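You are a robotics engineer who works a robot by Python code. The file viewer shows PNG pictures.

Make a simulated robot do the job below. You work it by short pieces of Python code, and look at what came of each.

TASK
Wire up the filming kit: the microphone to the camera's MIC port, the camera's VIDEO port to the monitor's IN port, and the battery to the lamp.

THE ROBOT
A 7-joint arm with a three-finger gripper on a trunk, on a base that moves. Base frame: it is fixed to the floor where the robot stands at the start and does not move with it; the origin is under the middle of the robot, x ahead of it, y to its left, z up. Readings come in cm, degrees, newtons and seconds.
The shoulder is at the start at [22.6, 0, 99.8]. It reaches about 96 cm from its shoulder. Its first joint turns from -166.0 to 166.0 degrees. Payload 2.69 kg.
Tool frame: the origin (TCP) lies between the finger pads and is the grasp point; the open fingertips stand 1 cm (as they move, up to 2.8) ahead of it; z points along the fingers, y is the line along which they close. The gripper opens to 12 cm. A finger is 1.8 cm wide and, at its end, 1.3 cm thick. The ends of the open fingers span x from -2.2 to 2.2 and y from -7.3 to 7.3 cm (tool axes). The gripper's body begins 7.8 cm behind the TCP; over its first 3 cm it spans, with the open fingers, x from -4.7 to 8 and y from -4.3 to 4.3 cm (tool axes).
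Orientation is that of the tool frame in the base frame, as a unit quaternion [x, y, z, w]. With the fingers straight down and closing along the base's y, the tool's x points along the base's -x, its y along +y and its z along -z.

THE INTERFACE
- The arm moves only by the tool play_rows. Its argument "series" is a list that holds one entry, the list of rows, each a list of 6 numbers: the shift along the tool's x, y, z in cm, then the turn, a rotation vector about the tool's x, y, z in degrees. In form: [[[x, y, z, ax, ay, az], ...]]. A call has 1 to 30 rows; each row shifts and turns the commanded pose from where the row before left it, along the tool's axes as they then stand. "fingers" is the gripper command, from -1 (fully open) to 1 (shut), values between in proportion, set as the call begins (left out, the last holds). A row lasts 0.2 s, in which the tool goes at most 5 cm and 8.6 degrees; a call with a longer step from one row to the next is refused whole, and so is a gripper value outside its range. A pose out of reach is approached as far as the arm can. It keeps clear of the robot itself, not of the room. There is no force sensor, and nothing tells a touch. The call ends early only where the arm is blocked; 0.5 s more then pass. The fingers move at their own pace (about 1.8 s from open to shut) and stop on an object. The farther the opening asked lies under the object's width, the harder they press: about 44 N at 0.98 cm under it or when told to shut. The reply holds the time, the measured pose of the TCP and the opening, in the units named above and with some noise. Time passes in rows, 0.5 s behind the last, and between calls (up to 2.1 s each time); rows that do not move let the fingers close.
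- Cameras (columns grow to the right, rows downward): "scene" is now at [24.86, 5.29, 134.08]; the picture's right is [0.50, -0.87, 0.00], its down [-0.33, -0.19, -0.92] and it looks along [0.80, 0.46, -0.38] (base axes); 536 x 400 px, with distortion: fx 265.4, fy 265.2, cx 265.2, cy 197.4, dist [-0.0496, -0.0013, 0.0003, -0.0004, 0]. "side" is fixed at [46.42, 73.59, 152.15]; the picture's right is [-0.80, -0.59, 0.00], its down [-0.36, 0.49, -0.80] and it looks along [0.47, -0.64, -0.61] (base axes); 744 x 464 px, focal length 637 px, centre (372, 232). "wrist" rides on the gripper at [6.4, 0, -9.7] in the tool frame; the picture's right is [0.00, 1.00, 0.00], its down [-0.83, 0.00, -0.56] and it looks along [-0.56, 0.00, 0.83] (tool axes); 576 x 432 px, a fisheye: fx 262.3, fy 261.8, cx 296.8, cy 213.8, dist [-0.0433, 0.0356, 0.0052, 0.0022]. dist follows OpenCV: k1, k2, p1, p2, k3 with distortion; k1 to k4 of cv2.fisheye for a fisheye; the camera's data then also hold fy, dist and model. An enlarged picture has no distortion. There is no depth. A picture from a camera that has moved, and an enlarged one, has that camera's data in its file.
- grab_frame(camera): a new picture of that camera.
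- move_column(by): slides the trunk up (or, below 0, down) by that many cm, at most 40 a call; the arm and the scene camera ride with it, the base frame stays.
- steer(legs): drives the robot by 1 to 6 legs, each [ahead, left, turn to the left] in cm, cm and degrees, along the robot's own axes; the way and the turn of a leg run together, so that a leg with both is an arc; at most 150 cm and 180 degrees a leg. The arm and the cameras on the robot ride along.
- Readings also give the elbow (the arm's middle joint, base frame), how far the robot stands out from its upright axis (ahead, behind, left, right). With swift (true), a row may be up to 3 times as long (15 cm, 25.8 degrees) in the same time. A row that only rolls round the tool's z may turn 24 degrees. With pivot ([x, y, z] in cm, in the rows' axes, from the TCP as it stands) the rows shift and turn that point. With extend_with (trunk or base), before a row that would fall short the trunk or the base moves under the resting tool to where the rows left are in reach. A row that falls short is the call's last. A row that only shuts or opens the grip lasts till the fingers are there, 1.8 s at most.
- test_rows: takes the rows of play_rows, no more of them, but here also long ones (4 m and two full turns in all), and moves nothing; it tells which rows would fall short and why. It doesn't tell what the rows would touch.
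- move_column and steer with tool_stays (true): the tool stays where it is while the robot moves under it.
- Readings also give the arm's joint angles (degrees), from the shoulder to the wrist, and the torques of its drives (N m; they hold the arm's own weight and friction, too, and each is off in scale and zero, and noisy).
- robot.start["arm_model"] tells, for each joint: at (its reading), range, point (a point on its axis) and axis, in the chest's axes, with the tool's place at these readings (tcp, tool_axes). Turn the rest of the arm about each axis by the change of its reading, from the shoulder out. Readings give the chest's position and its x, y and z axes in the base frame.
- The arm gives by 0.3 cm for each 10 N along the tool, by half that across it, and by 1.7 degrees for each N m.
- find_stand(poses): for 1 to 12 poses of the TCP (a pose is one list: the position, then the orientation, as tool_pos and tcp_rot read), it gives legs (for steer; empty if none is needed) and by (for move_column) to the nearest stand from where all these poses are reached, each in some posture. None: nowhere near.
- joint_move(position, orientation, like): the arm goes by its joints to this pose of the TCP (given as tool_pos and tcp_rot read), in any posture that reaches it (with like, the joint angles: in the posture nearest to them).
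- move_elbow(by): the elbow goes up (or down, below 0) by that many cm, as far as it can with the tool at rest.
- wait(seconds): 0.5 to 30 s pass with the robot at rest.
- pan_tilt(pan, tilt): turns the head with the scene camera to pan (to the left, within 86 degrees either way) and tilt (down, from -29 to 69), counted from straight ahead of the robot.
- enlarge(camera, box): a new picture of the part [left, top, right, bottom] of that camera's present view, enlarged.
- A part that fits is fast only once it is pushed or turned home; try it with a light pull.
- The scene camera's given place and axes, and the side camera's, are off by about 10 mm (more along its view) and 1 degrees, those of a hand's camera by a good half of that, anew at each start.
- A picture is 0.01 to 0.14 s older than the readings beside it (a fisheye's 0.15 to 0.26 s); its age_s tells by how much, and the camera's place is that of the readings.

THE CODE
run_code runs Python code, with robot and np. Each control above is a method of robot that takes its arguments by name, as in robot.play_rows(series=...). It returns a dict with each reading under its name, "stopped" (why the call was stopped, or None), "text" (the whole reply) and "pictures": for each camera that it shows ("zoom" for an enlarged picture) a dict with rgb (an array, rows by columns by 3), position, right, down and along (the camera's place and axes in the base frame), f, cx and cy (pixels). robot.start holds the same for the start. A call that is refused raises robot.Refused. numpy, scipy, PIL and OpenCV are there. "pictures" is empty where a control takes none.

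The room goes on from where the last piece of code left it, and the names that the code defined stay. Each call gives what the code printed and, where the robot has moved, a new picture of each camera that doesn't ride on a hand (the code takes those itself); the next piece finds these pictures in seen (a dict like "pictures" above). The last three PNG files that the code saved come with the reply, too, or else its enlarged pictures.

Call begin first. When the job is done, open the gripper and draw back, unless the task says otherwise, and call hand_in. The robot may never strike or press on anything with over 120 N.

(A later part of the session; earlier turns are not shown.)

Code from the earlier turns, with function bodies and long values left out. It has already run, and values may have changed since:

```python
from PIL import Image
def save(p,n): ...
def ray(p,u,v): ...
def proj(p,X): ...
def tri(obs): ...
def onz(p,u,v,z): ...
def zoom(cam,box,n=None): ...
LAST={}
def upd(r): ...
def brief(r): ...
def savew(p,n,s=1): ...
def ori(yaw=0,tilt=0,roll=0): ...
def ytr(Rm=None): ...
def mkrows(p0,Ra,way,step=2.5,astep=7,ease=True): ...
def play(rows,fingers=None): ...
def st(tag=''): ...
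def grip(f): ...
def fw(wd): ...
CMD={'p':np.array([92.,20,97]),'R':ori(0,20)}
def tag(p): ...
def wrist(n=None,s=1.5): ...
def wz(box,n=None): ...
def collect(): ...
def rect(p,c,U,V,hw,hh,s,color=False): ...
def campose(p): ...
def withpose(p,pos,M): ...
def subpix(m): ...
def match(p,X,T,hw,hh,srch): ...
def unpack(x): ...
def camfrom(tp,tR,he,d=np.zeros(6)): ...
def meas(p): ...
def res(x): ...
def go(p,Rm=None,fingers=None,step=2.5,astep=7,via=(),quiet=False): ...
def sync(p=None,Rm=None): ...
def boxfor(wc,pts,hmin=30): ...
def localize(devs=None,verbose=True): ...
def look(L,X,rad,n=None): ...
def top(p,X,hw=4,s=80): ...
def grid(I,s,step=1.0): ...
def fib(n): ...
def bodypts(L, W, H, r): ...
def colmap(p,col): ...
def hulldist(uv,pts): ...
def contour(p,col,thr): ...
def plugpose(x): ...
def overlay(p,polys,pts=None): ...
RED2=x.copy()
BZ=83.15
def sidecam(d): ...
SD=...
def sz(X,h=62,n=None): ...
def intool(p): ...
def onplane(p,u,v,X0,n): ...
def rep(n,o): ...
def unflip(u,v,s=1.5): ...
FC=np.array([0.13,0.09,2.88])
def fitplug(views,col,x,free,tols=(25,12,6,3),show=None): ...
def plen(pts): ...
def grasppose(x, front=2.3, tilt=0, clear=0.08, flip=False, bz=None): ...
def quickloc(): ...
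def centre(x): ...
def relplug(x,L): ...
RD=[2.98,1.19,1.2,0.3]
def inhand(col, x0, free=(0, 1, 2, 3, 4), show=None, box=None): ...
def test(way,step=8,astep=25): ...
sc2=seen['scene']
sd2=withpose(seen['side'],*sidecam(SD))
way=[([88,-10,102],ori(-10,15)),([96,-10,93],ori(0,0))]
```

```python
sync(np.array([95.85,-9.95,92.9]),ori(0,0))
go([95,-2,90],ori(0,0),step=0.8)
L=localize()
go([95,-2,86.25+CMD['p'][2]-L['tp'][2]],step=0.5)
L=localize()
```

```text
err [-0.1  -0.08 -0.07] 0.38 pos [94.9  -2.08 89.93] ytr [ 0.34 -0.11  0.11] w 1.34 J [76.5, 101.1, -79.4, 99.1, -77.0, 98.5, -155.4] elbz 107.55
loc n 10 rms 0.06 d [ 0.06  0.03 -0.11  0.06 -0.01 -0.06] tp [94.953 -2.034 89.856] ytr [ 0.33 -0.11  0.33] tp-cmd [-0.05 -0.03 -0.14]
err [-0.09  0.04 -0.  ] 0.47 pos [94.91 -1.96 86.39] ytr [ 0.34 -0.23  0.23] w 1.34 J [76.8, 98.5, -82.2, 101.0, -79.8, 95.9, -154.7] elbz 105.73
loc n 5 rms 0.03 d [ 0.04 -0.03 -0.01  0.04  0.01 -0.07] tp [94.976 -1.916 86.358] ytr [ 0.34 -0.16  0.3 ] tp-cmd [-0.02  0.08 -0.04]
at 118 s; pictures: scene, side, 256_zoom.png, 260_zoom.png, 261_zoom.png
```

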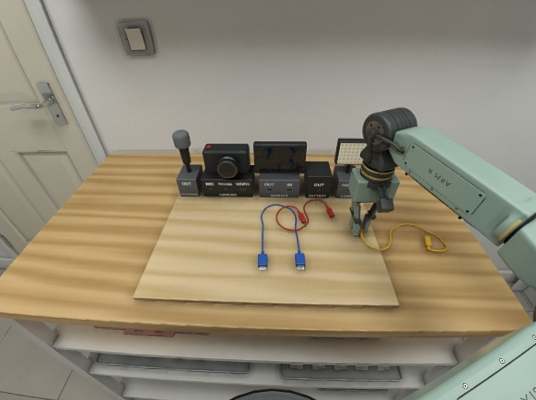

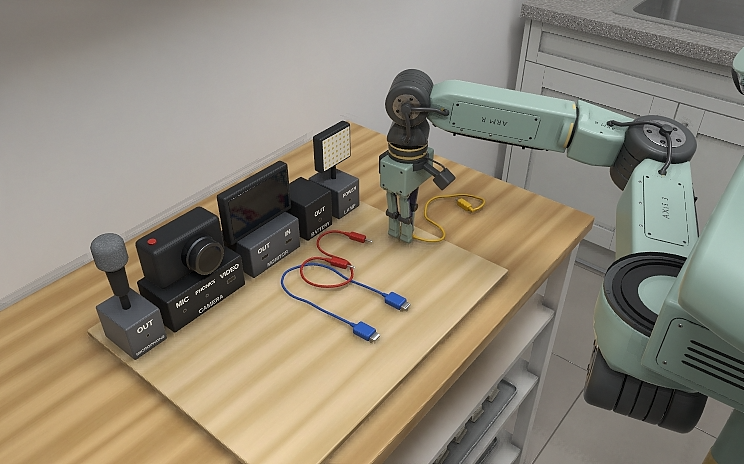

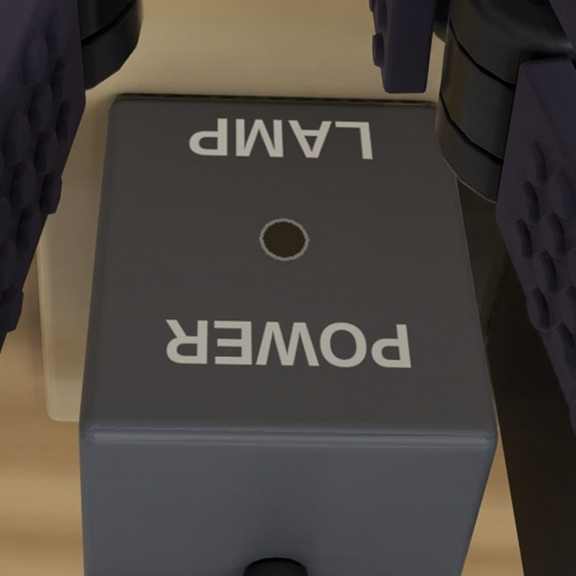

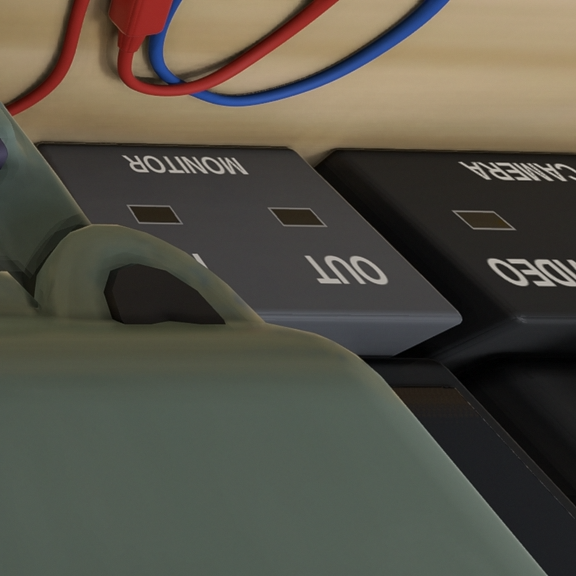

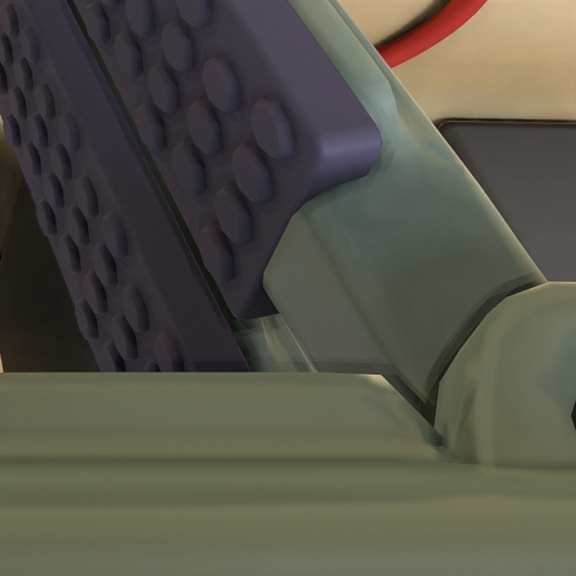

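```python
grip(fw(3.2))
go(CMD['p']+[0,0,7],step=1.0)
wrist('a.png')
```

```text
grip pos [94.9  -1.97 86.38] ytr [ 0.34 -0.11  0.23] w 3.23 J [76.9, 98.5, -82.2, 101.0, -79.8, 95.9, -154.7] elbz 105.73
err [-0.15 -0.13 -0.15] 0.43 pos [94.85 -2.13 93.24] ytr [ 0.34 -0.11  0.23] w 3.23 J [75.9, 103.4, -76.8, 96.8, -74.5, 101.1, -156.0] elbz 109.05
at 121 s; pictures: scene, side, a.png
```

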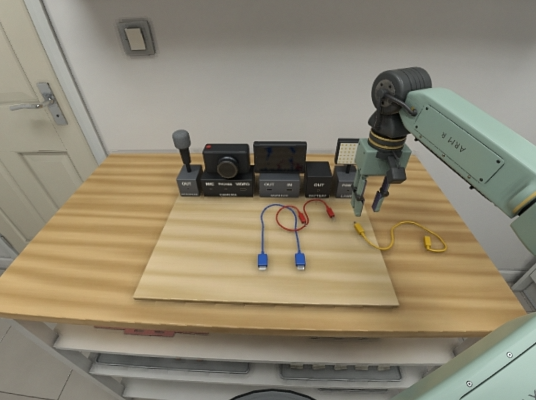

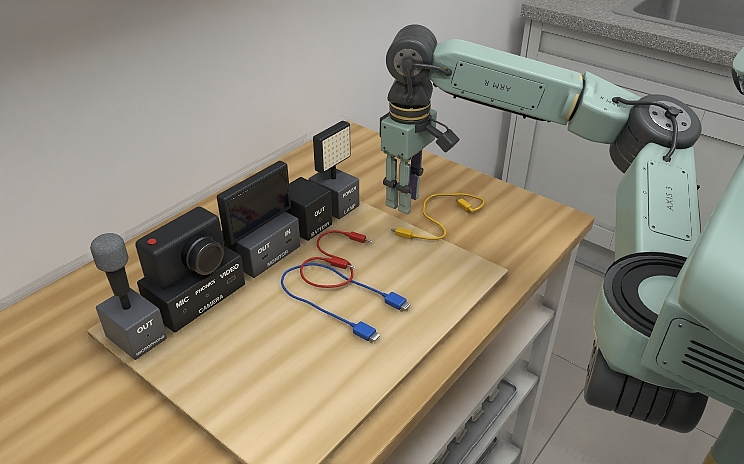

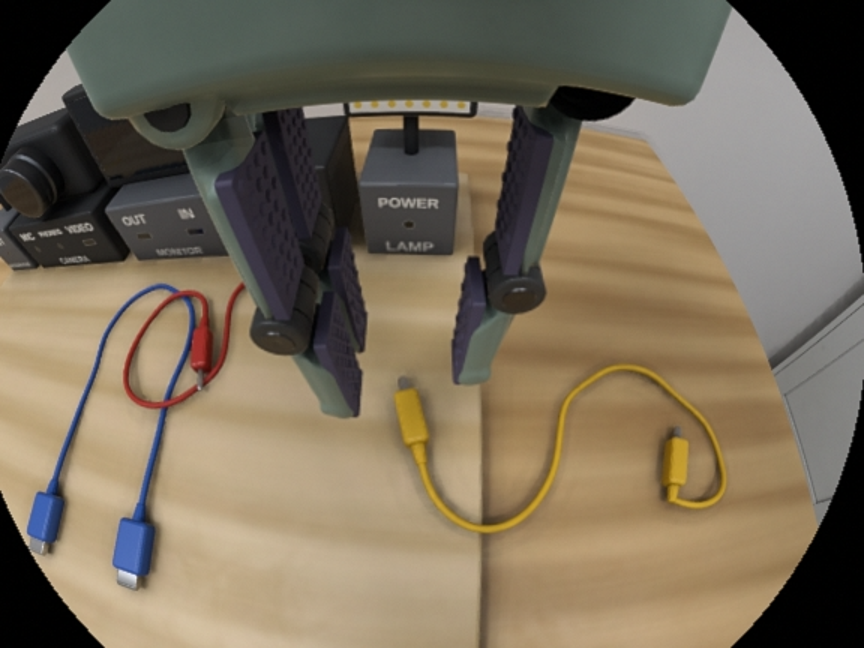

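```python
gp,gR=grasppose(RED2,front=1.6,clear=0.15); print(gp)
way=[([93,4,95],ori(0,0)),([93,4,95],ori(-85,0)),([93,3,95],gR),(gp+[0,0,8],gR),(gp+[0,0,3],gR)]
if test(way): go(way[-1][0],way[-1][1],via=way[:-1],step=1.5,astep=8,fingers=fw(3))
L=quickloc(); p=look(L,centre(RED2),3)
x=fitplug([p],'red',np.r_[RED2[:2],BZ+.6,RED2[3],0,0,RD],[0,1,3],show='a.png'); print(relplug(x,L))
zoom('side',[270,120,430,280],'b.png'); zoom('scene',[280,120,400,240],'c.png')
```

```text
[100.742   4.036  86.18 ]
every row is in reach
err [-0.18 -0.18 -0.16] 0.23 pos [100.56   3.86  89.02] ytr [-169.56   -0.02   -0.23] w 2.96 J [65.2, 107.2, -87.8, 92.7, -72.4, 91.2, 17.7] elbz 111.02
fit [  99.484    3.432   83.75  -169.555    0.       0.       2.98     1.19     1.2      0.3  ] rms 1.22 [517]
(array([-1.294,  0.209,  2.397]), array([-0.288, -0.017,  0.175]))
at 130 s; pictures: scene, side, a.png, b.png, c.png
```

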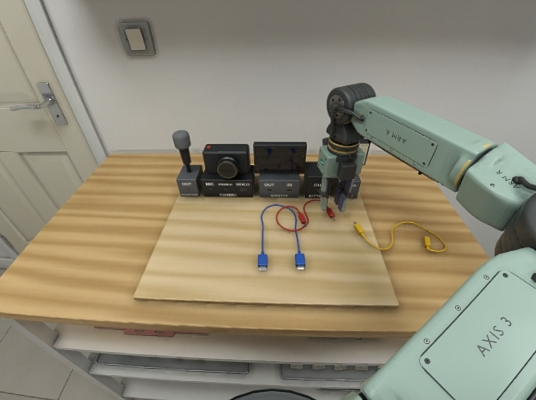

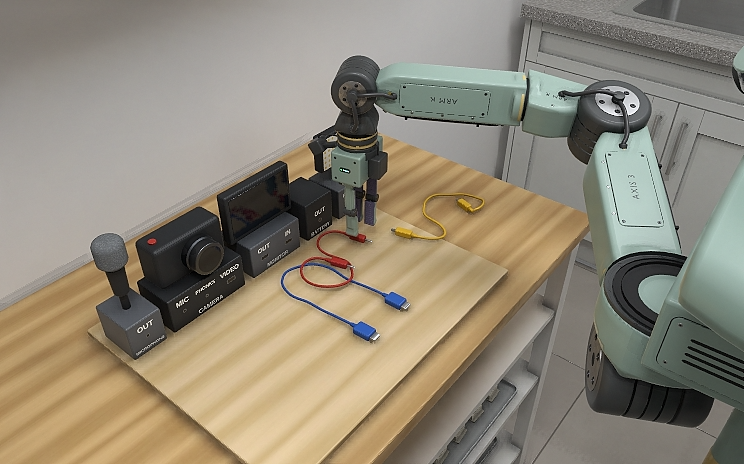

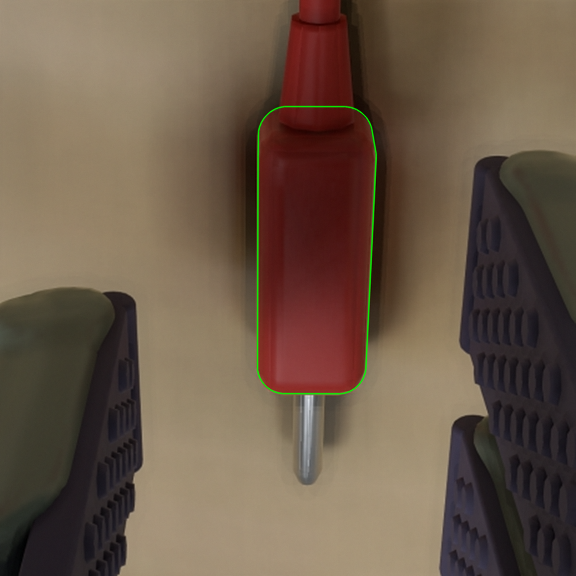

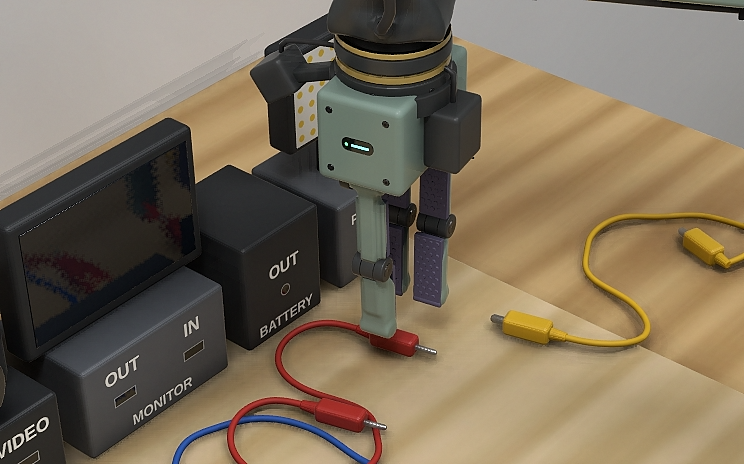

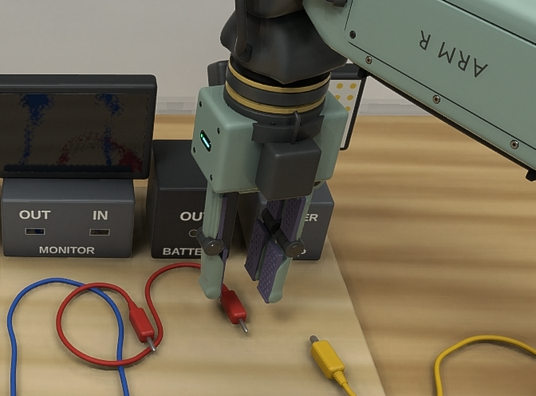

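```python
go(CMD['p']+CMD['R'].apply([0.25,0.2,2.0]),step=0.7)
L=quickloc(); p=look(L,centre(RED2),3)
x=fitplug([p],'red',np.r_[x[:2],BZ+.6,RED2[3],0,0,RD],[0,1,3]); d,_=relplug(x,L); print(d)
go(CMD['p']+CMD['R'].apply([0,d[1],d[2]+0.42]),step=0.4)
grip(fw(0.6)); grip(fw(0.6))
go(CMD['p']+[-2,0,5],step=1)
wrist('a.png')
```

```text
err [-0.22 -0.05 -0.06] 0.23 pos [100.8    3.83  87.12] ytr [-169.56   -0.02   -0.23] w 2.96 J [64.9, 105.8, -89.3, 92.8, -73.9, 89.8, 17.7] elbz 109.74
fit [  99.402    3.504   83.75  -169.632    0.       0.       2.98     1.19     1.2      0.3  ] rms 1.07 [450]
[-1.663 -0.005  0.481]
err [-0.12  0.05 -0.02] 0.23 pos [100.9    3.94  86.26] ytr [-169.56   -0.02   -0.23] w 2.96 J [64.9, 105.2, -90.0, 93.2, -74.6, 89.1, 18.0] elbz 109.54
grip pos [100.89   3.94  86.25] ytr [-169.56   -0.02   -0.23] w 1.22 J [64.9, 105.2, -90.0, 93.2, -74.6, 89.1, 18.0] elbz 109.54
grip pos [100.9    3.94  86.25] ytr [-169.56   -0.02   -0.23] w 1.22 J [64.9, 105.2, -90.0, 93.2, -74.6, 89.1, 18.0] elbz 109.54
err [-0.1   0.06 -0.1 ] 0.49 pos [98.92  3.95 91.18] ytr [-169.56    0.31   -0.37] w 1.22 J [67.5, 109.0, -85.6, 94.6, -70.4, 92.8, 18.1] elbz 111.82
at 135 s; pictures: scene, side, a.png
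```

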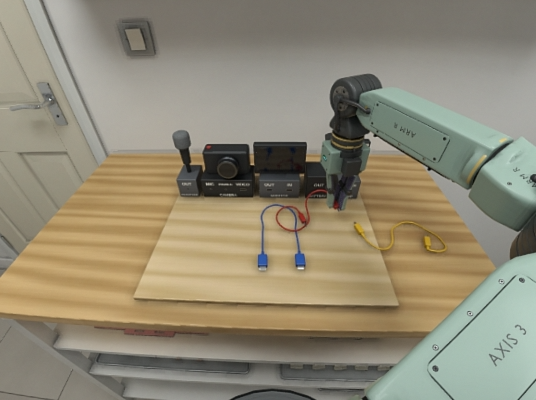

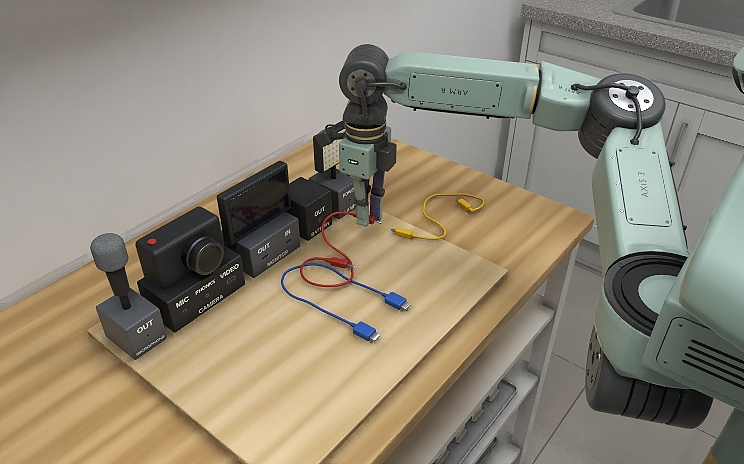

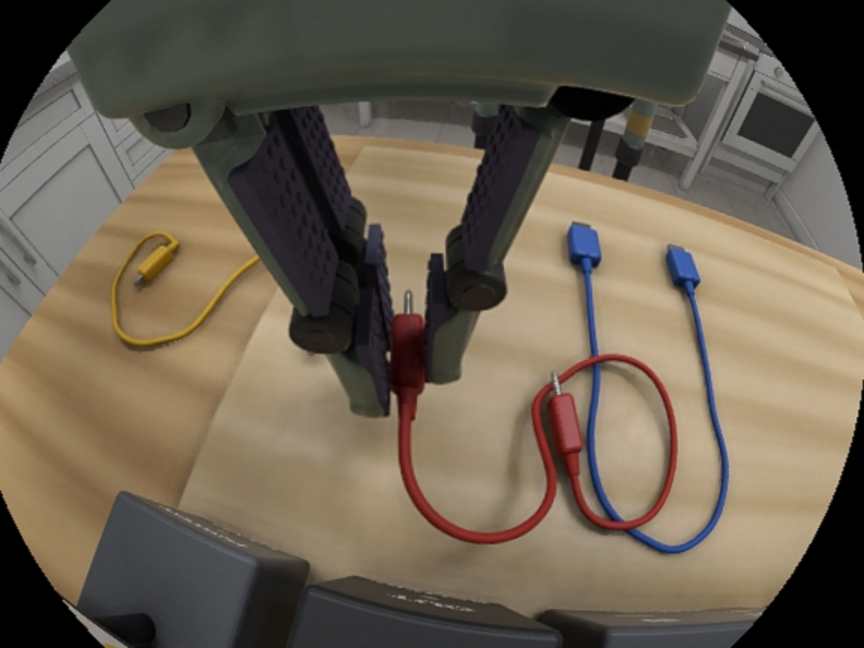

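```python
go([88,6,95],step=1)
zoom('side',[270,200,430,320],'a.png')
go([90,9,103],ori(-110,0),step=1,astep=6)
zoom('side',[270,180,450,320],'b.png')
```

```text
err [-0.03  0.03 -0.1 ] 0.41 pos [87.97  6.03 94.9 ] ytr [-169.56    0.2    -0.36] w 1.21 J [82.7, 112.5, -74.7, 114.7, -62.9, 93.7, 25.7] elbz 114.57
err [-0.12 -0.06 -0.07] 0.33 pos [ 89.88   8.94 102.93] ytr [-109.95    0.06   -0.32] w 1.21 J [72.2, 109.9, -63.7, 104.6, -62.5, 108.6, -27.9] elbz 113.75
at 140 s; pictures: scene, side, a.png, b.png
```

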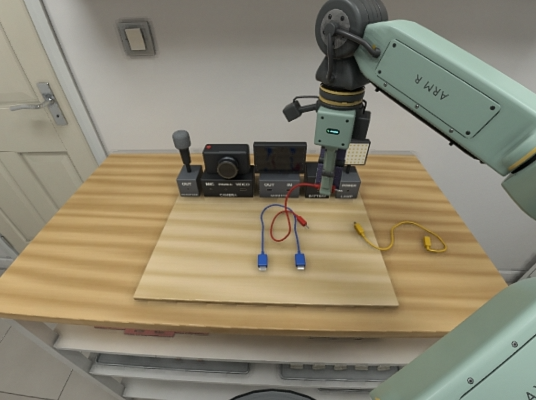

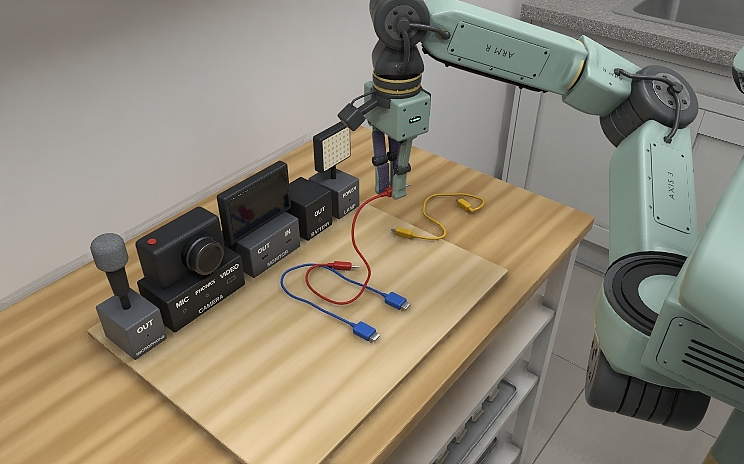

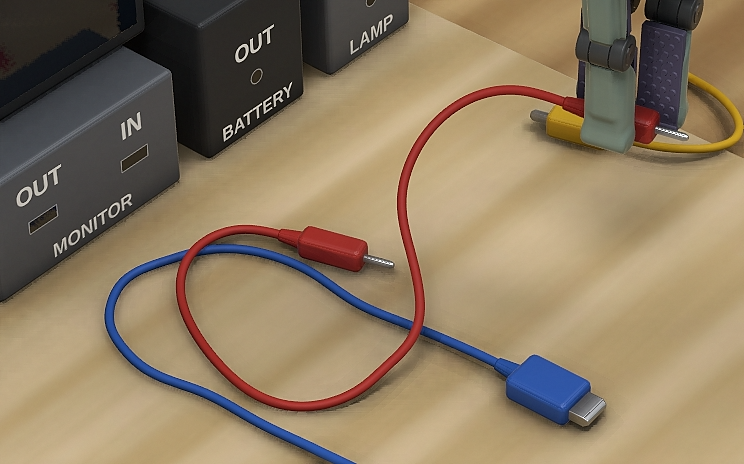

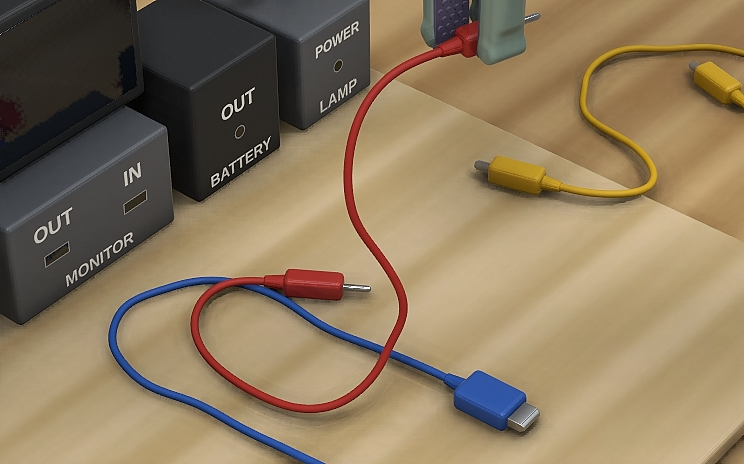

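```python
way=[([93,13,108],ori(-30,12)),([96,14,118],ori(0,35)),([96,14,130],ori(5,50)),([96,37,130],ori(10,50))]
if test(way): go(way[-1][0],way[-1][1],via=way[:-1],step=0.9,astep=6)
upd(robot.wait(seconds=2))
```

```text
every row is in reach
err [-0.05 -0.14  0.05] 0.41 pos [ 95.95  36.86 130.05] ytr [ 9.72 49.65  0.31] w 1.21 J [32.7, 123.8, -43.7, 90.7, -96.1, 104.9, -125.2] elbz 121.74
at 157 s; pictures: scene, side
```

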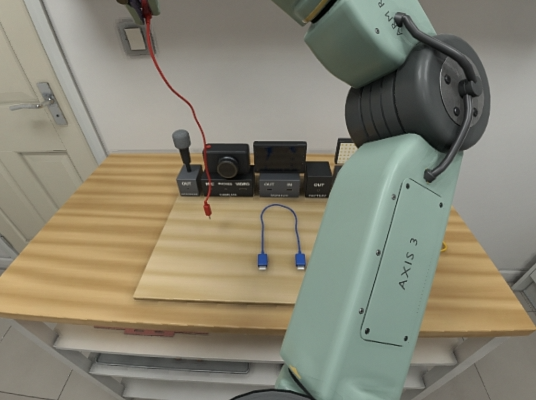

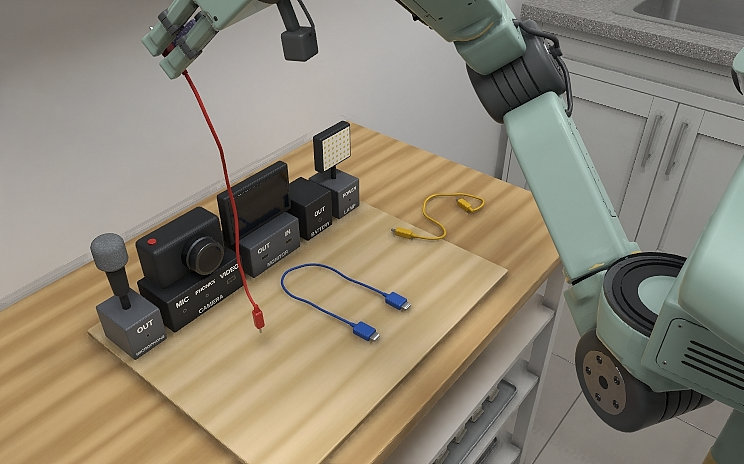

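```python
sc2=seen['scene']; sd2=withpose(seen['side'],*sidecam(SD))
print(tri([(sc2,209,219),(sd2,261,334)]), 'board left edge',onz(sd2,88,331,BZ),onz(sd2,245,460,BZ))
way=[([97,39,126],ori(10,45)),([95,39,123],ori(10,42)),([86,40,111],ori(10,25))]
if test(way): go(way[-1][0],way[-1][1],via=way[:-1],step=0.8,astep=6)
```

```text
(array([95.579, 32.82 , 87.454]), [0.414, 0.414]) board left edge [119.264  45.312  83.15 ] [85.085 46.579 83.15 ]
every row is in reach
err [ 0.07 -0.14  0.04] 0.60 pos [ 86.07  39.86 111.04] ytr [ 9.73 25.11  0.66] w 1.21 J [32.2, 115.4, -51.3, 112.2, -75.4, 107.5, -101.4] elbz 117.09
at 165 s; pictures: scene, side
```

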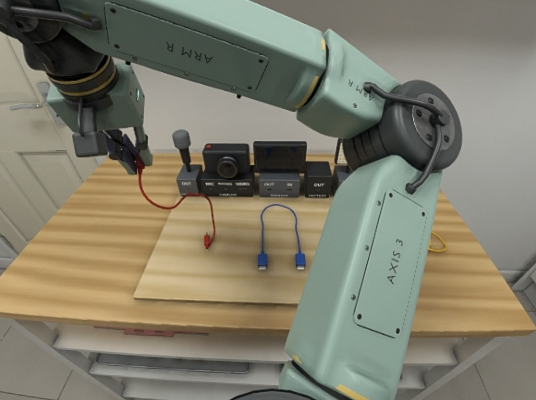

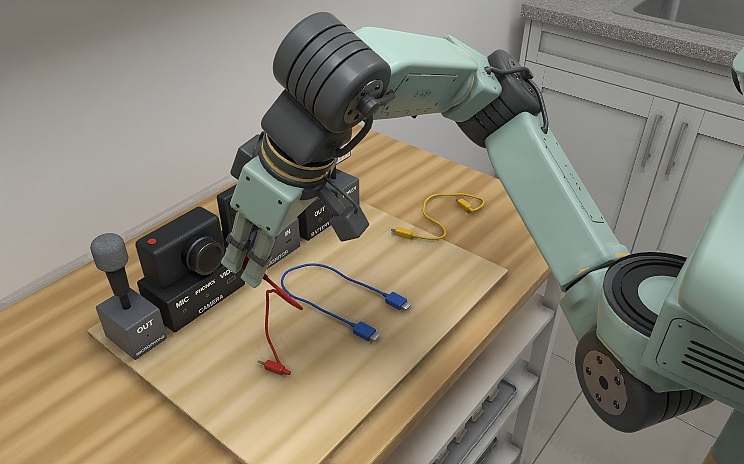

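```python
way=[([88,42,102],ori(5,15)),([96,42,92],ori(-2,0))]
if test(way): go(way[-1][0],way[-1][1],via=way[:-1],step=0.8,astep=6)
wrist('a.png'); zoom('side',[170,280,370,440],'b.png')
```

```text
every row is in reach
err [-0.03 -0.09 -0.04] 0.20 pos [95.97 41.91 91.96] ytr [-1.83 -0.    0.11] w 1.21 J [23.8, 103.3, -79.0, 95.2, -75.5, 99.2, -104.0] elbz 108.5
at 171 s; pictures: scene, side, a.png, b.png
```

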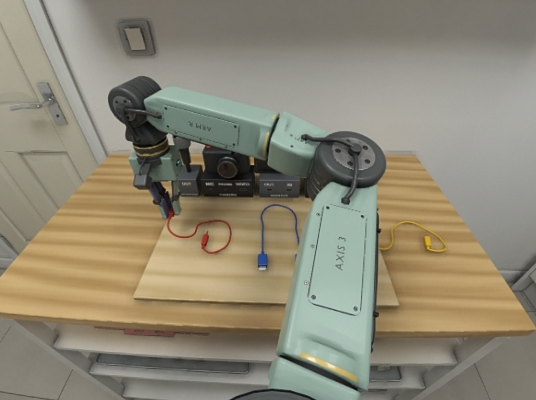

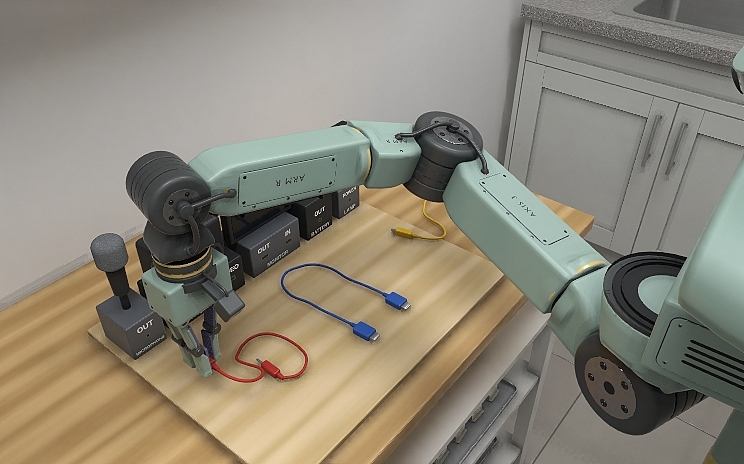

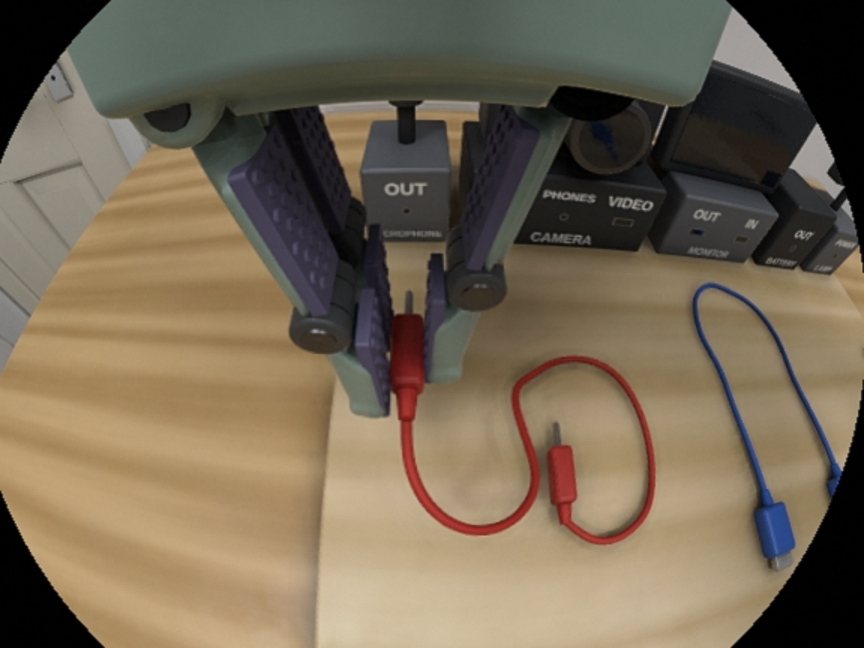

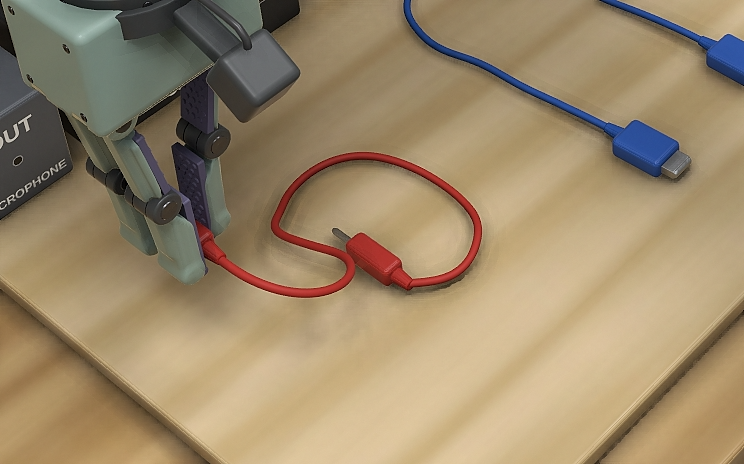

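```python
go([98.5,42,88],ori(-2.3,0),step=0.8)
L=localize(['mic','cam'])
go([98.5,42,86.25+CMD['p'][2]-L['tp'][2]],step=0.5)
grip(fw(3.2))
go([98.5,42,90],ori(-2.3,12),step=1,fingers=fw(5))
L1=localize(['mic','cam']); P1=look(L1,[98.9,42,83.75],3.2,'a.png'); wrist('b.png')
```

```text
err [0.04 0.1  0.07] 0.28 pos [98.54 42.1  88.07] ytr [-2.18 -0.12  0.23] w 1.21 J [22.4, 100.3, -82.8, 91.9, -79.2, 96.6, -106.7] elbz 106.73
loc n 10 rms 0.03 d [ 0.05 -0.01  0.05 -0.01 -0.05  0.07] tp [98.587 42.008 88.038] ytr [-2.09 -0.05  0.22] tp-cmd [0.09 0.01 0.04]
err [-0.14  0.    0.02] 0.26 pos [98.36 42.   86.23] ytr [-2.29 -0.12  0.23] w 1.21 J [22.7, 99.0, -84.1, 93.1, -80.5, 95.1, -106.3] elbz 105.82
grip pos [98.35 42.   86.23] ytr [-2.29 -0.12  0.23] w 3.22 J [22.7, 99.0, -84.1, 93.1, -80.5, 95.2, -106.3] elbz 105.82
err [-0.11 -0.04  0.05] 0.76 pos [98.39 41.96 90.05] ytr [-2.38 11.69  0.7 ] w 5.02 J [25.5, 103.8, -81.8, 100.9, -86.2, 92.3, -101.1] elbz 108.65
loc n 8 rms 0.05 d [ 0.11 -0.02  0.01 -0.08 -0.04  0.02] tp [98.546 41.985 89.982] ytr [-2.17 11.68  0.61] tp-cmd [ 0.05 -0.02 -0.02]
at 177 s; pictures: scene, side, a.png, b.png
```

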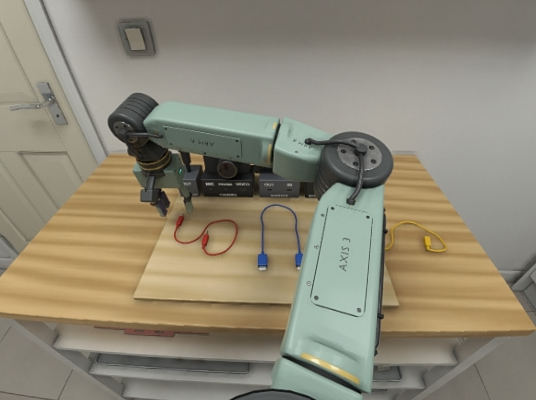

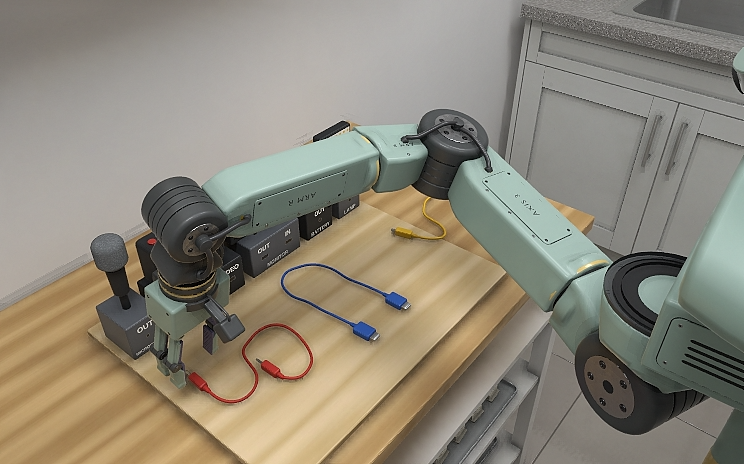

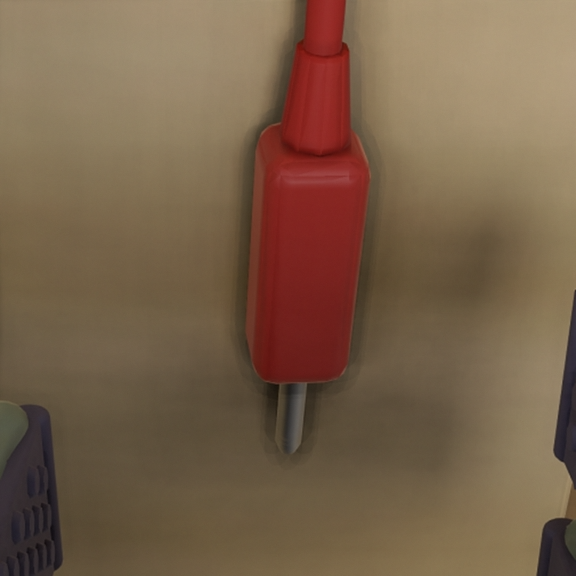

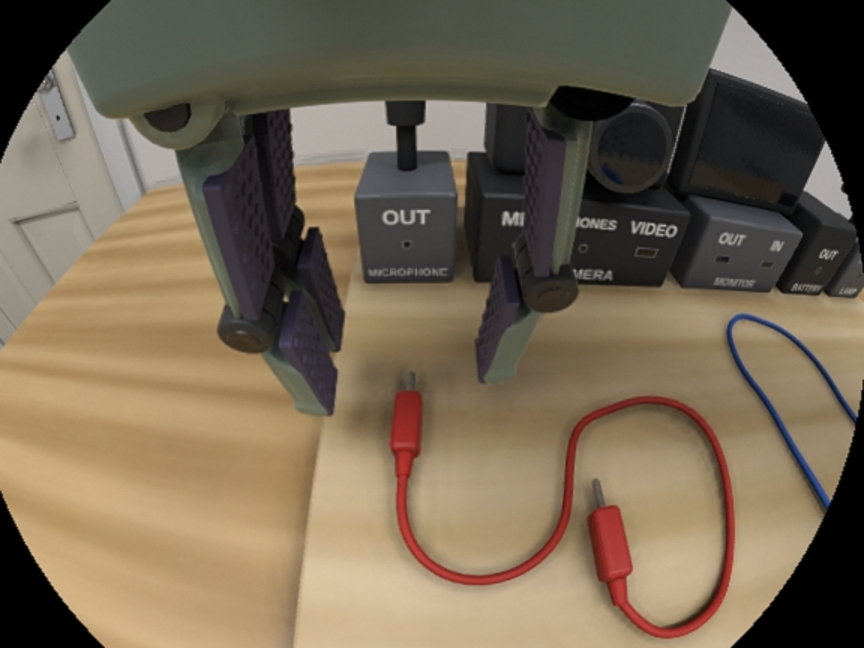

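```python
go([96,39.5,90],ori(-2.3,15,18),step=1,fingers=fw(7))
L2=localize(['mic','cam']); P2=look(L2,[98.9,42,83.75],3.2)
go([96,46,90],ori(-2.3,15,-18),step=1)
L3=localize(['mic','cam']); P3=look(L3,[98.9,42,83.75],3.2)
x=fitplug([P1,P2,P3],'red',np.r_[100.2,41.9,83.75,-6,0,0,RD],range(6),show='a.png'); RP=x
```

```text
err [-0.1  -0.04  0.07] 0.29 pos [95.9  39.46 90.07] ytr [-2.31 15.   18.3 ] w 7.04 J [41.2, 95.5, -75.0, 116.6, -89.1, 80.0, -102.6] elbz 104.29
loc n 8 rms 0.09 d [ 0.04 -0.1  -0.02 -0.03 -0.04 -0.03] tp [95.938 39.343 90.   ] ytr [-2.21 14.94 18.17] tp-cmd [-0.06 -0.16  0.  ]
err [-0.06  0.03  0.2 ] 0.31 pos [95.94 46.03 90.2 ] ytr [ -2.56  14.94 -17.77] w 7.04 J [8.8, 110.5, -91.7, 93.5, -85.4, 104.1, -92.6] elbz 112.32
loc n 7 rms 0.12 d [ 0.06  0.06 -0.04  0.04 -0.03  0.01] tp [95.986 46.003 90.15 ] ytr [ -2.41  15.06 -17.66] tp-cmd [-0.01  0.    0.15]
fit [99.894 42.08  83.802 -5.256  0.796 -3.62   2.98   1.19   1.2    0.3  ] rms 1.04 [392, 382, 365]
at 181 s; pictures: scene, side, a.png
```

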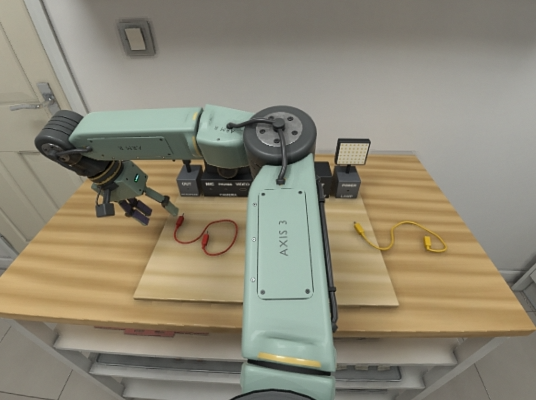

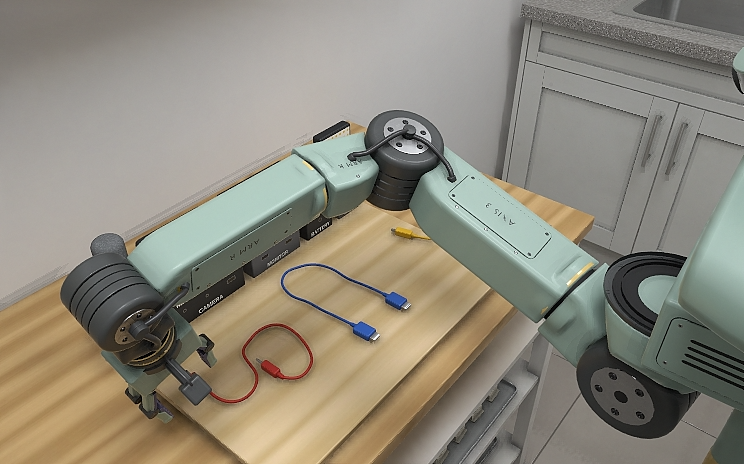

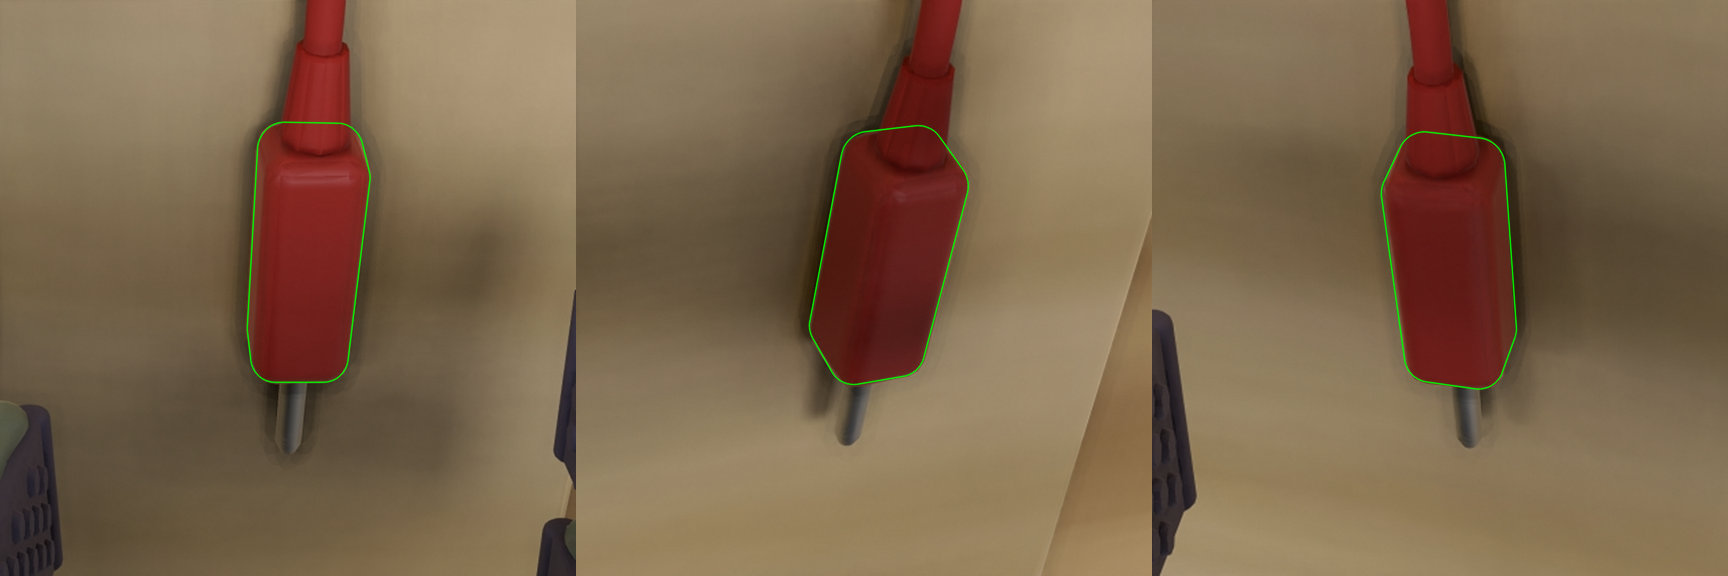

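```python
gp,gR=grasppose(RP,front=2.32,tilt=12,clear=0.08); print(gp)
go(gp+[0,0,4],gR,step=1,fingers=fw(2.6)); 
go(gp+[0,0,0.8],gR,step=0.6)
def tipc(L): return L['tp']+L['tR'].apply(FC)
L=localize(['mic','cam'])
want=gp+gR.apply(FC); print(want-tipc(L))
go(CMD['p']+want-tipc(L)+[0,0,0.15],step=0.3)
L=localize(['mic','cam']); print(want-tipc(L))
p=look(L,centre(RP),3); s=sz(centre(RP),62,'b.png')
x=fitplug([p],'red',RP,[0,1,3],show='a.png'); print(relplug(x,L))
```

```text
[97.106 42.246 86.531]
err [-0.05 -0.01  0.02] 0.46 pos [97.06 42.24 90.55] ytr [-5.1  11.71  0.29] w 2.58 J [25.4, 105.7, -82.0, 102.9, -84.6, 92.5, -96.2] elbz 110.14
err [-0.13  0.09  0.16] 0.43 pos [96.98 42.34 87.49] ytr [-5.22 11.7   0.3 ] w 2.58 J [25.4, 103.6, -84.8, 104.5, -87.3, 90.2, -94.9] elbz 108.54
loc n 10 rms 0.04 d [ 0.07  0.   -0.03 -0.07 -0.06  0.01] tp [97.083 42.322 87.438] ytr [-5.04 11.85  0.28] tp-cmd [-0.02  0.08  0.11]
[ 0.03  -0.092 -0.905]
err [0.   0.04 0.08] 0.37 pos [97.14 42.19 86.66] ytr [-5.22 11.82  0.31] w 2.58 J [25.7, 103.2, -85.4, 105.0, -87.9, 89.6, -94.8] elbz 108.28
loc n 9 rms 0.03 d [ 0.01 -0.09  0.02 -0.03  0.    0.02] tp [97.117 42.11  86.711] ytr [-5.05 11.89  0.29] tp-cmd [-0.02 -0.04  0.13]
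[-0.006  0.12  -0.179]
fit [99.903 42.074 83.802 -5.379  0.796 -3.62   2.98   1.19   1.2    0.3  ] rms 0.82 [394]
(array([-2.25 ,  0.102,  0.54 ]), array([ 3.924, 12.689, -0.036]))
at 185 s; pictures: scene, side, b.png, a.png
```

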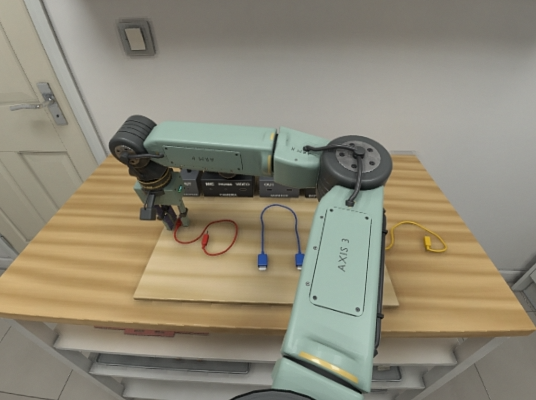

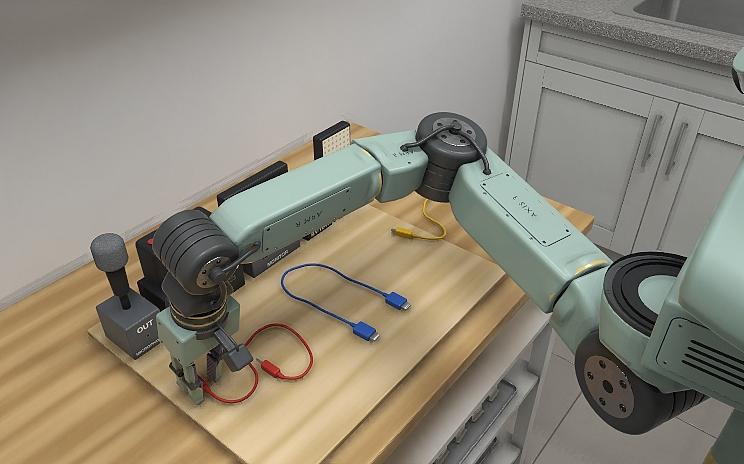

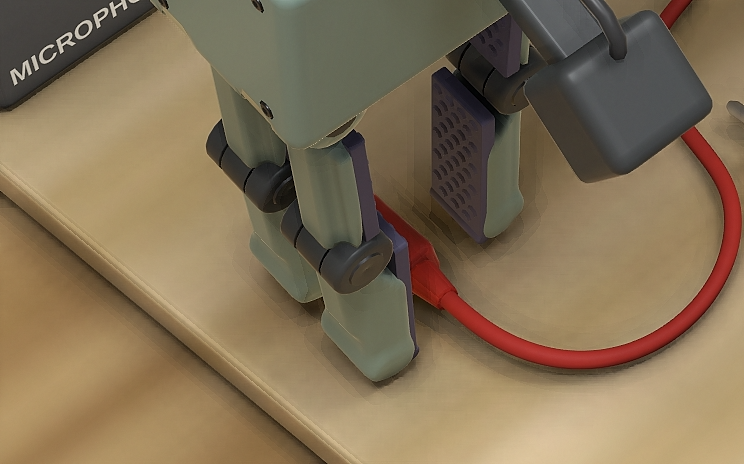

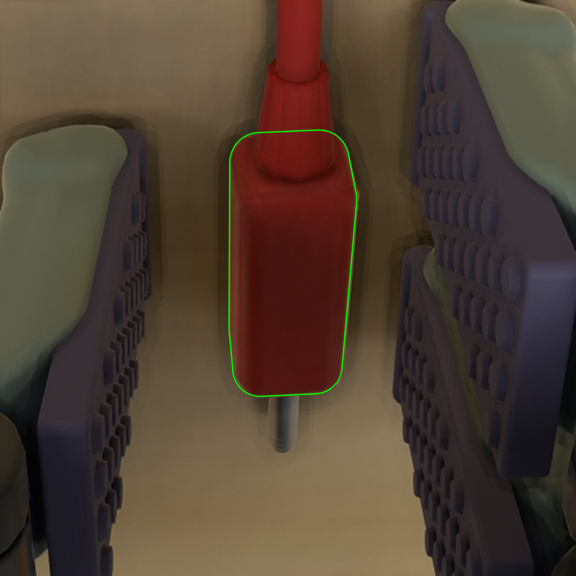

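```python
go(CMD['p']+[0,0.08,-0.18],step=0.3)
L=localize(['mic','cam']); print(want-tipc(L))
HB=[238,150,348,260]
a=withpose(wz(HB),*L['cam']); x0=fitplug([a],'red',RP,[0,1,3]); print(relplug(x0,L))
grip(fw(1.5)); grip(fw(0.25)); grip(fw(0.25))
Lg=localize(['mic','cam']); b=withpose(wz(HB),*Lg['cam'])
x1=fitplug([b],'red',np.r_[x0[:2],83.76,x0[3],0,0,RD],[0,1,3],tols=(12,6,3)); print(relplug(x1,Lg))
go(CMD['p']+[0,0,2.4],step=0.5); robot.wait(seconds=.5)
c=wz(HB)
o,Rp=plugpose(x1)
Image.fromarray(np.hstack([a['rgb'],overlay(b,[o+Rp.apply(bodypts(*RD))]),c['rgb']]).astype(np.uint8)).save('a.png')
s=sz(centre(RP)+[0,0,2.4],62,'b.png')
```

```text
err [-0.05  0.16  0.25] 0.37 pos [97.09 42.39 86.65] ytr [-5.22 11.82  0.31] w 2.53 J [25.6, 103.0, -85.6, 104.9, -88.1, 89.5, -94.7] elbz 108.42
loc n 10 rms 0.03 d [ 0.   -0.06 -0.05 -0.03 -0.01 -0.02] tp [97.127 42.207 86.562] ytr [-5.05 11.85  0.31] tp-cmd [-0.01 -0.03  0.17]
[-0.014  0.021 -0.03 ]
fit [99.911 42.072 83.802 -5.445  0.796 -3.62   2.98   1.19   1.2    0.3  ] rms 0.79 [358]
(array([-2.29 ,  0.003,  0.394]), array([ 3.954, 12.655,  0.031]))
grip pos [96.98 42.22 86.54] ytr [-5.23 11.81  0.43] w 1.52 J [25.6, 103.0, -85.6, 104.9, -88.0, 89.4, -94.8] elbz 108.25
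grip pos [96.97 42.25 86.5 ] ytr [-5.23 11.81  0.43] w 1.2 J [25.7, 102.9, -85.6, 105.0, -88.1, 89.3, -94.7] elbz 108.25
grip pos [96.97 42.25 86.5 ] ytr [-5.34 11.81  0.44] w 1.2 J [25.7, 102.9, -85.6, 105.0, -88.1, 89.4, -94.7] elbz 108.25
loc n 9 rms 0.05 d [ 0.04 -0.   -0.06  0.03 -0.03  0.01] tp [97.1   42.22  86.466] ytr [-5.08 11.8   0.47] tp-cmd [-0.04 -0.01  0.07]
fit [99.934 42.065 83.76  -5.13   0.     0.     2.98   1.19   1.2    0.3  ] rms 1.17 [378]
(array([-2.353, -0.02 ,  0.349]), array([ 0.478, 11.799,  0.101]))
err [-0.17  0.1   0.21] 0.47 pos [96.97 42.33 89.01] ytr [-5.23 11.81  0.43] w 1.2 J [25.5, 104.7, -83.5, 103.8, -85.9, 91.1, -95.5] elbz 109.19
at 191 s; pictures: scene, side, a.png, b.png
```

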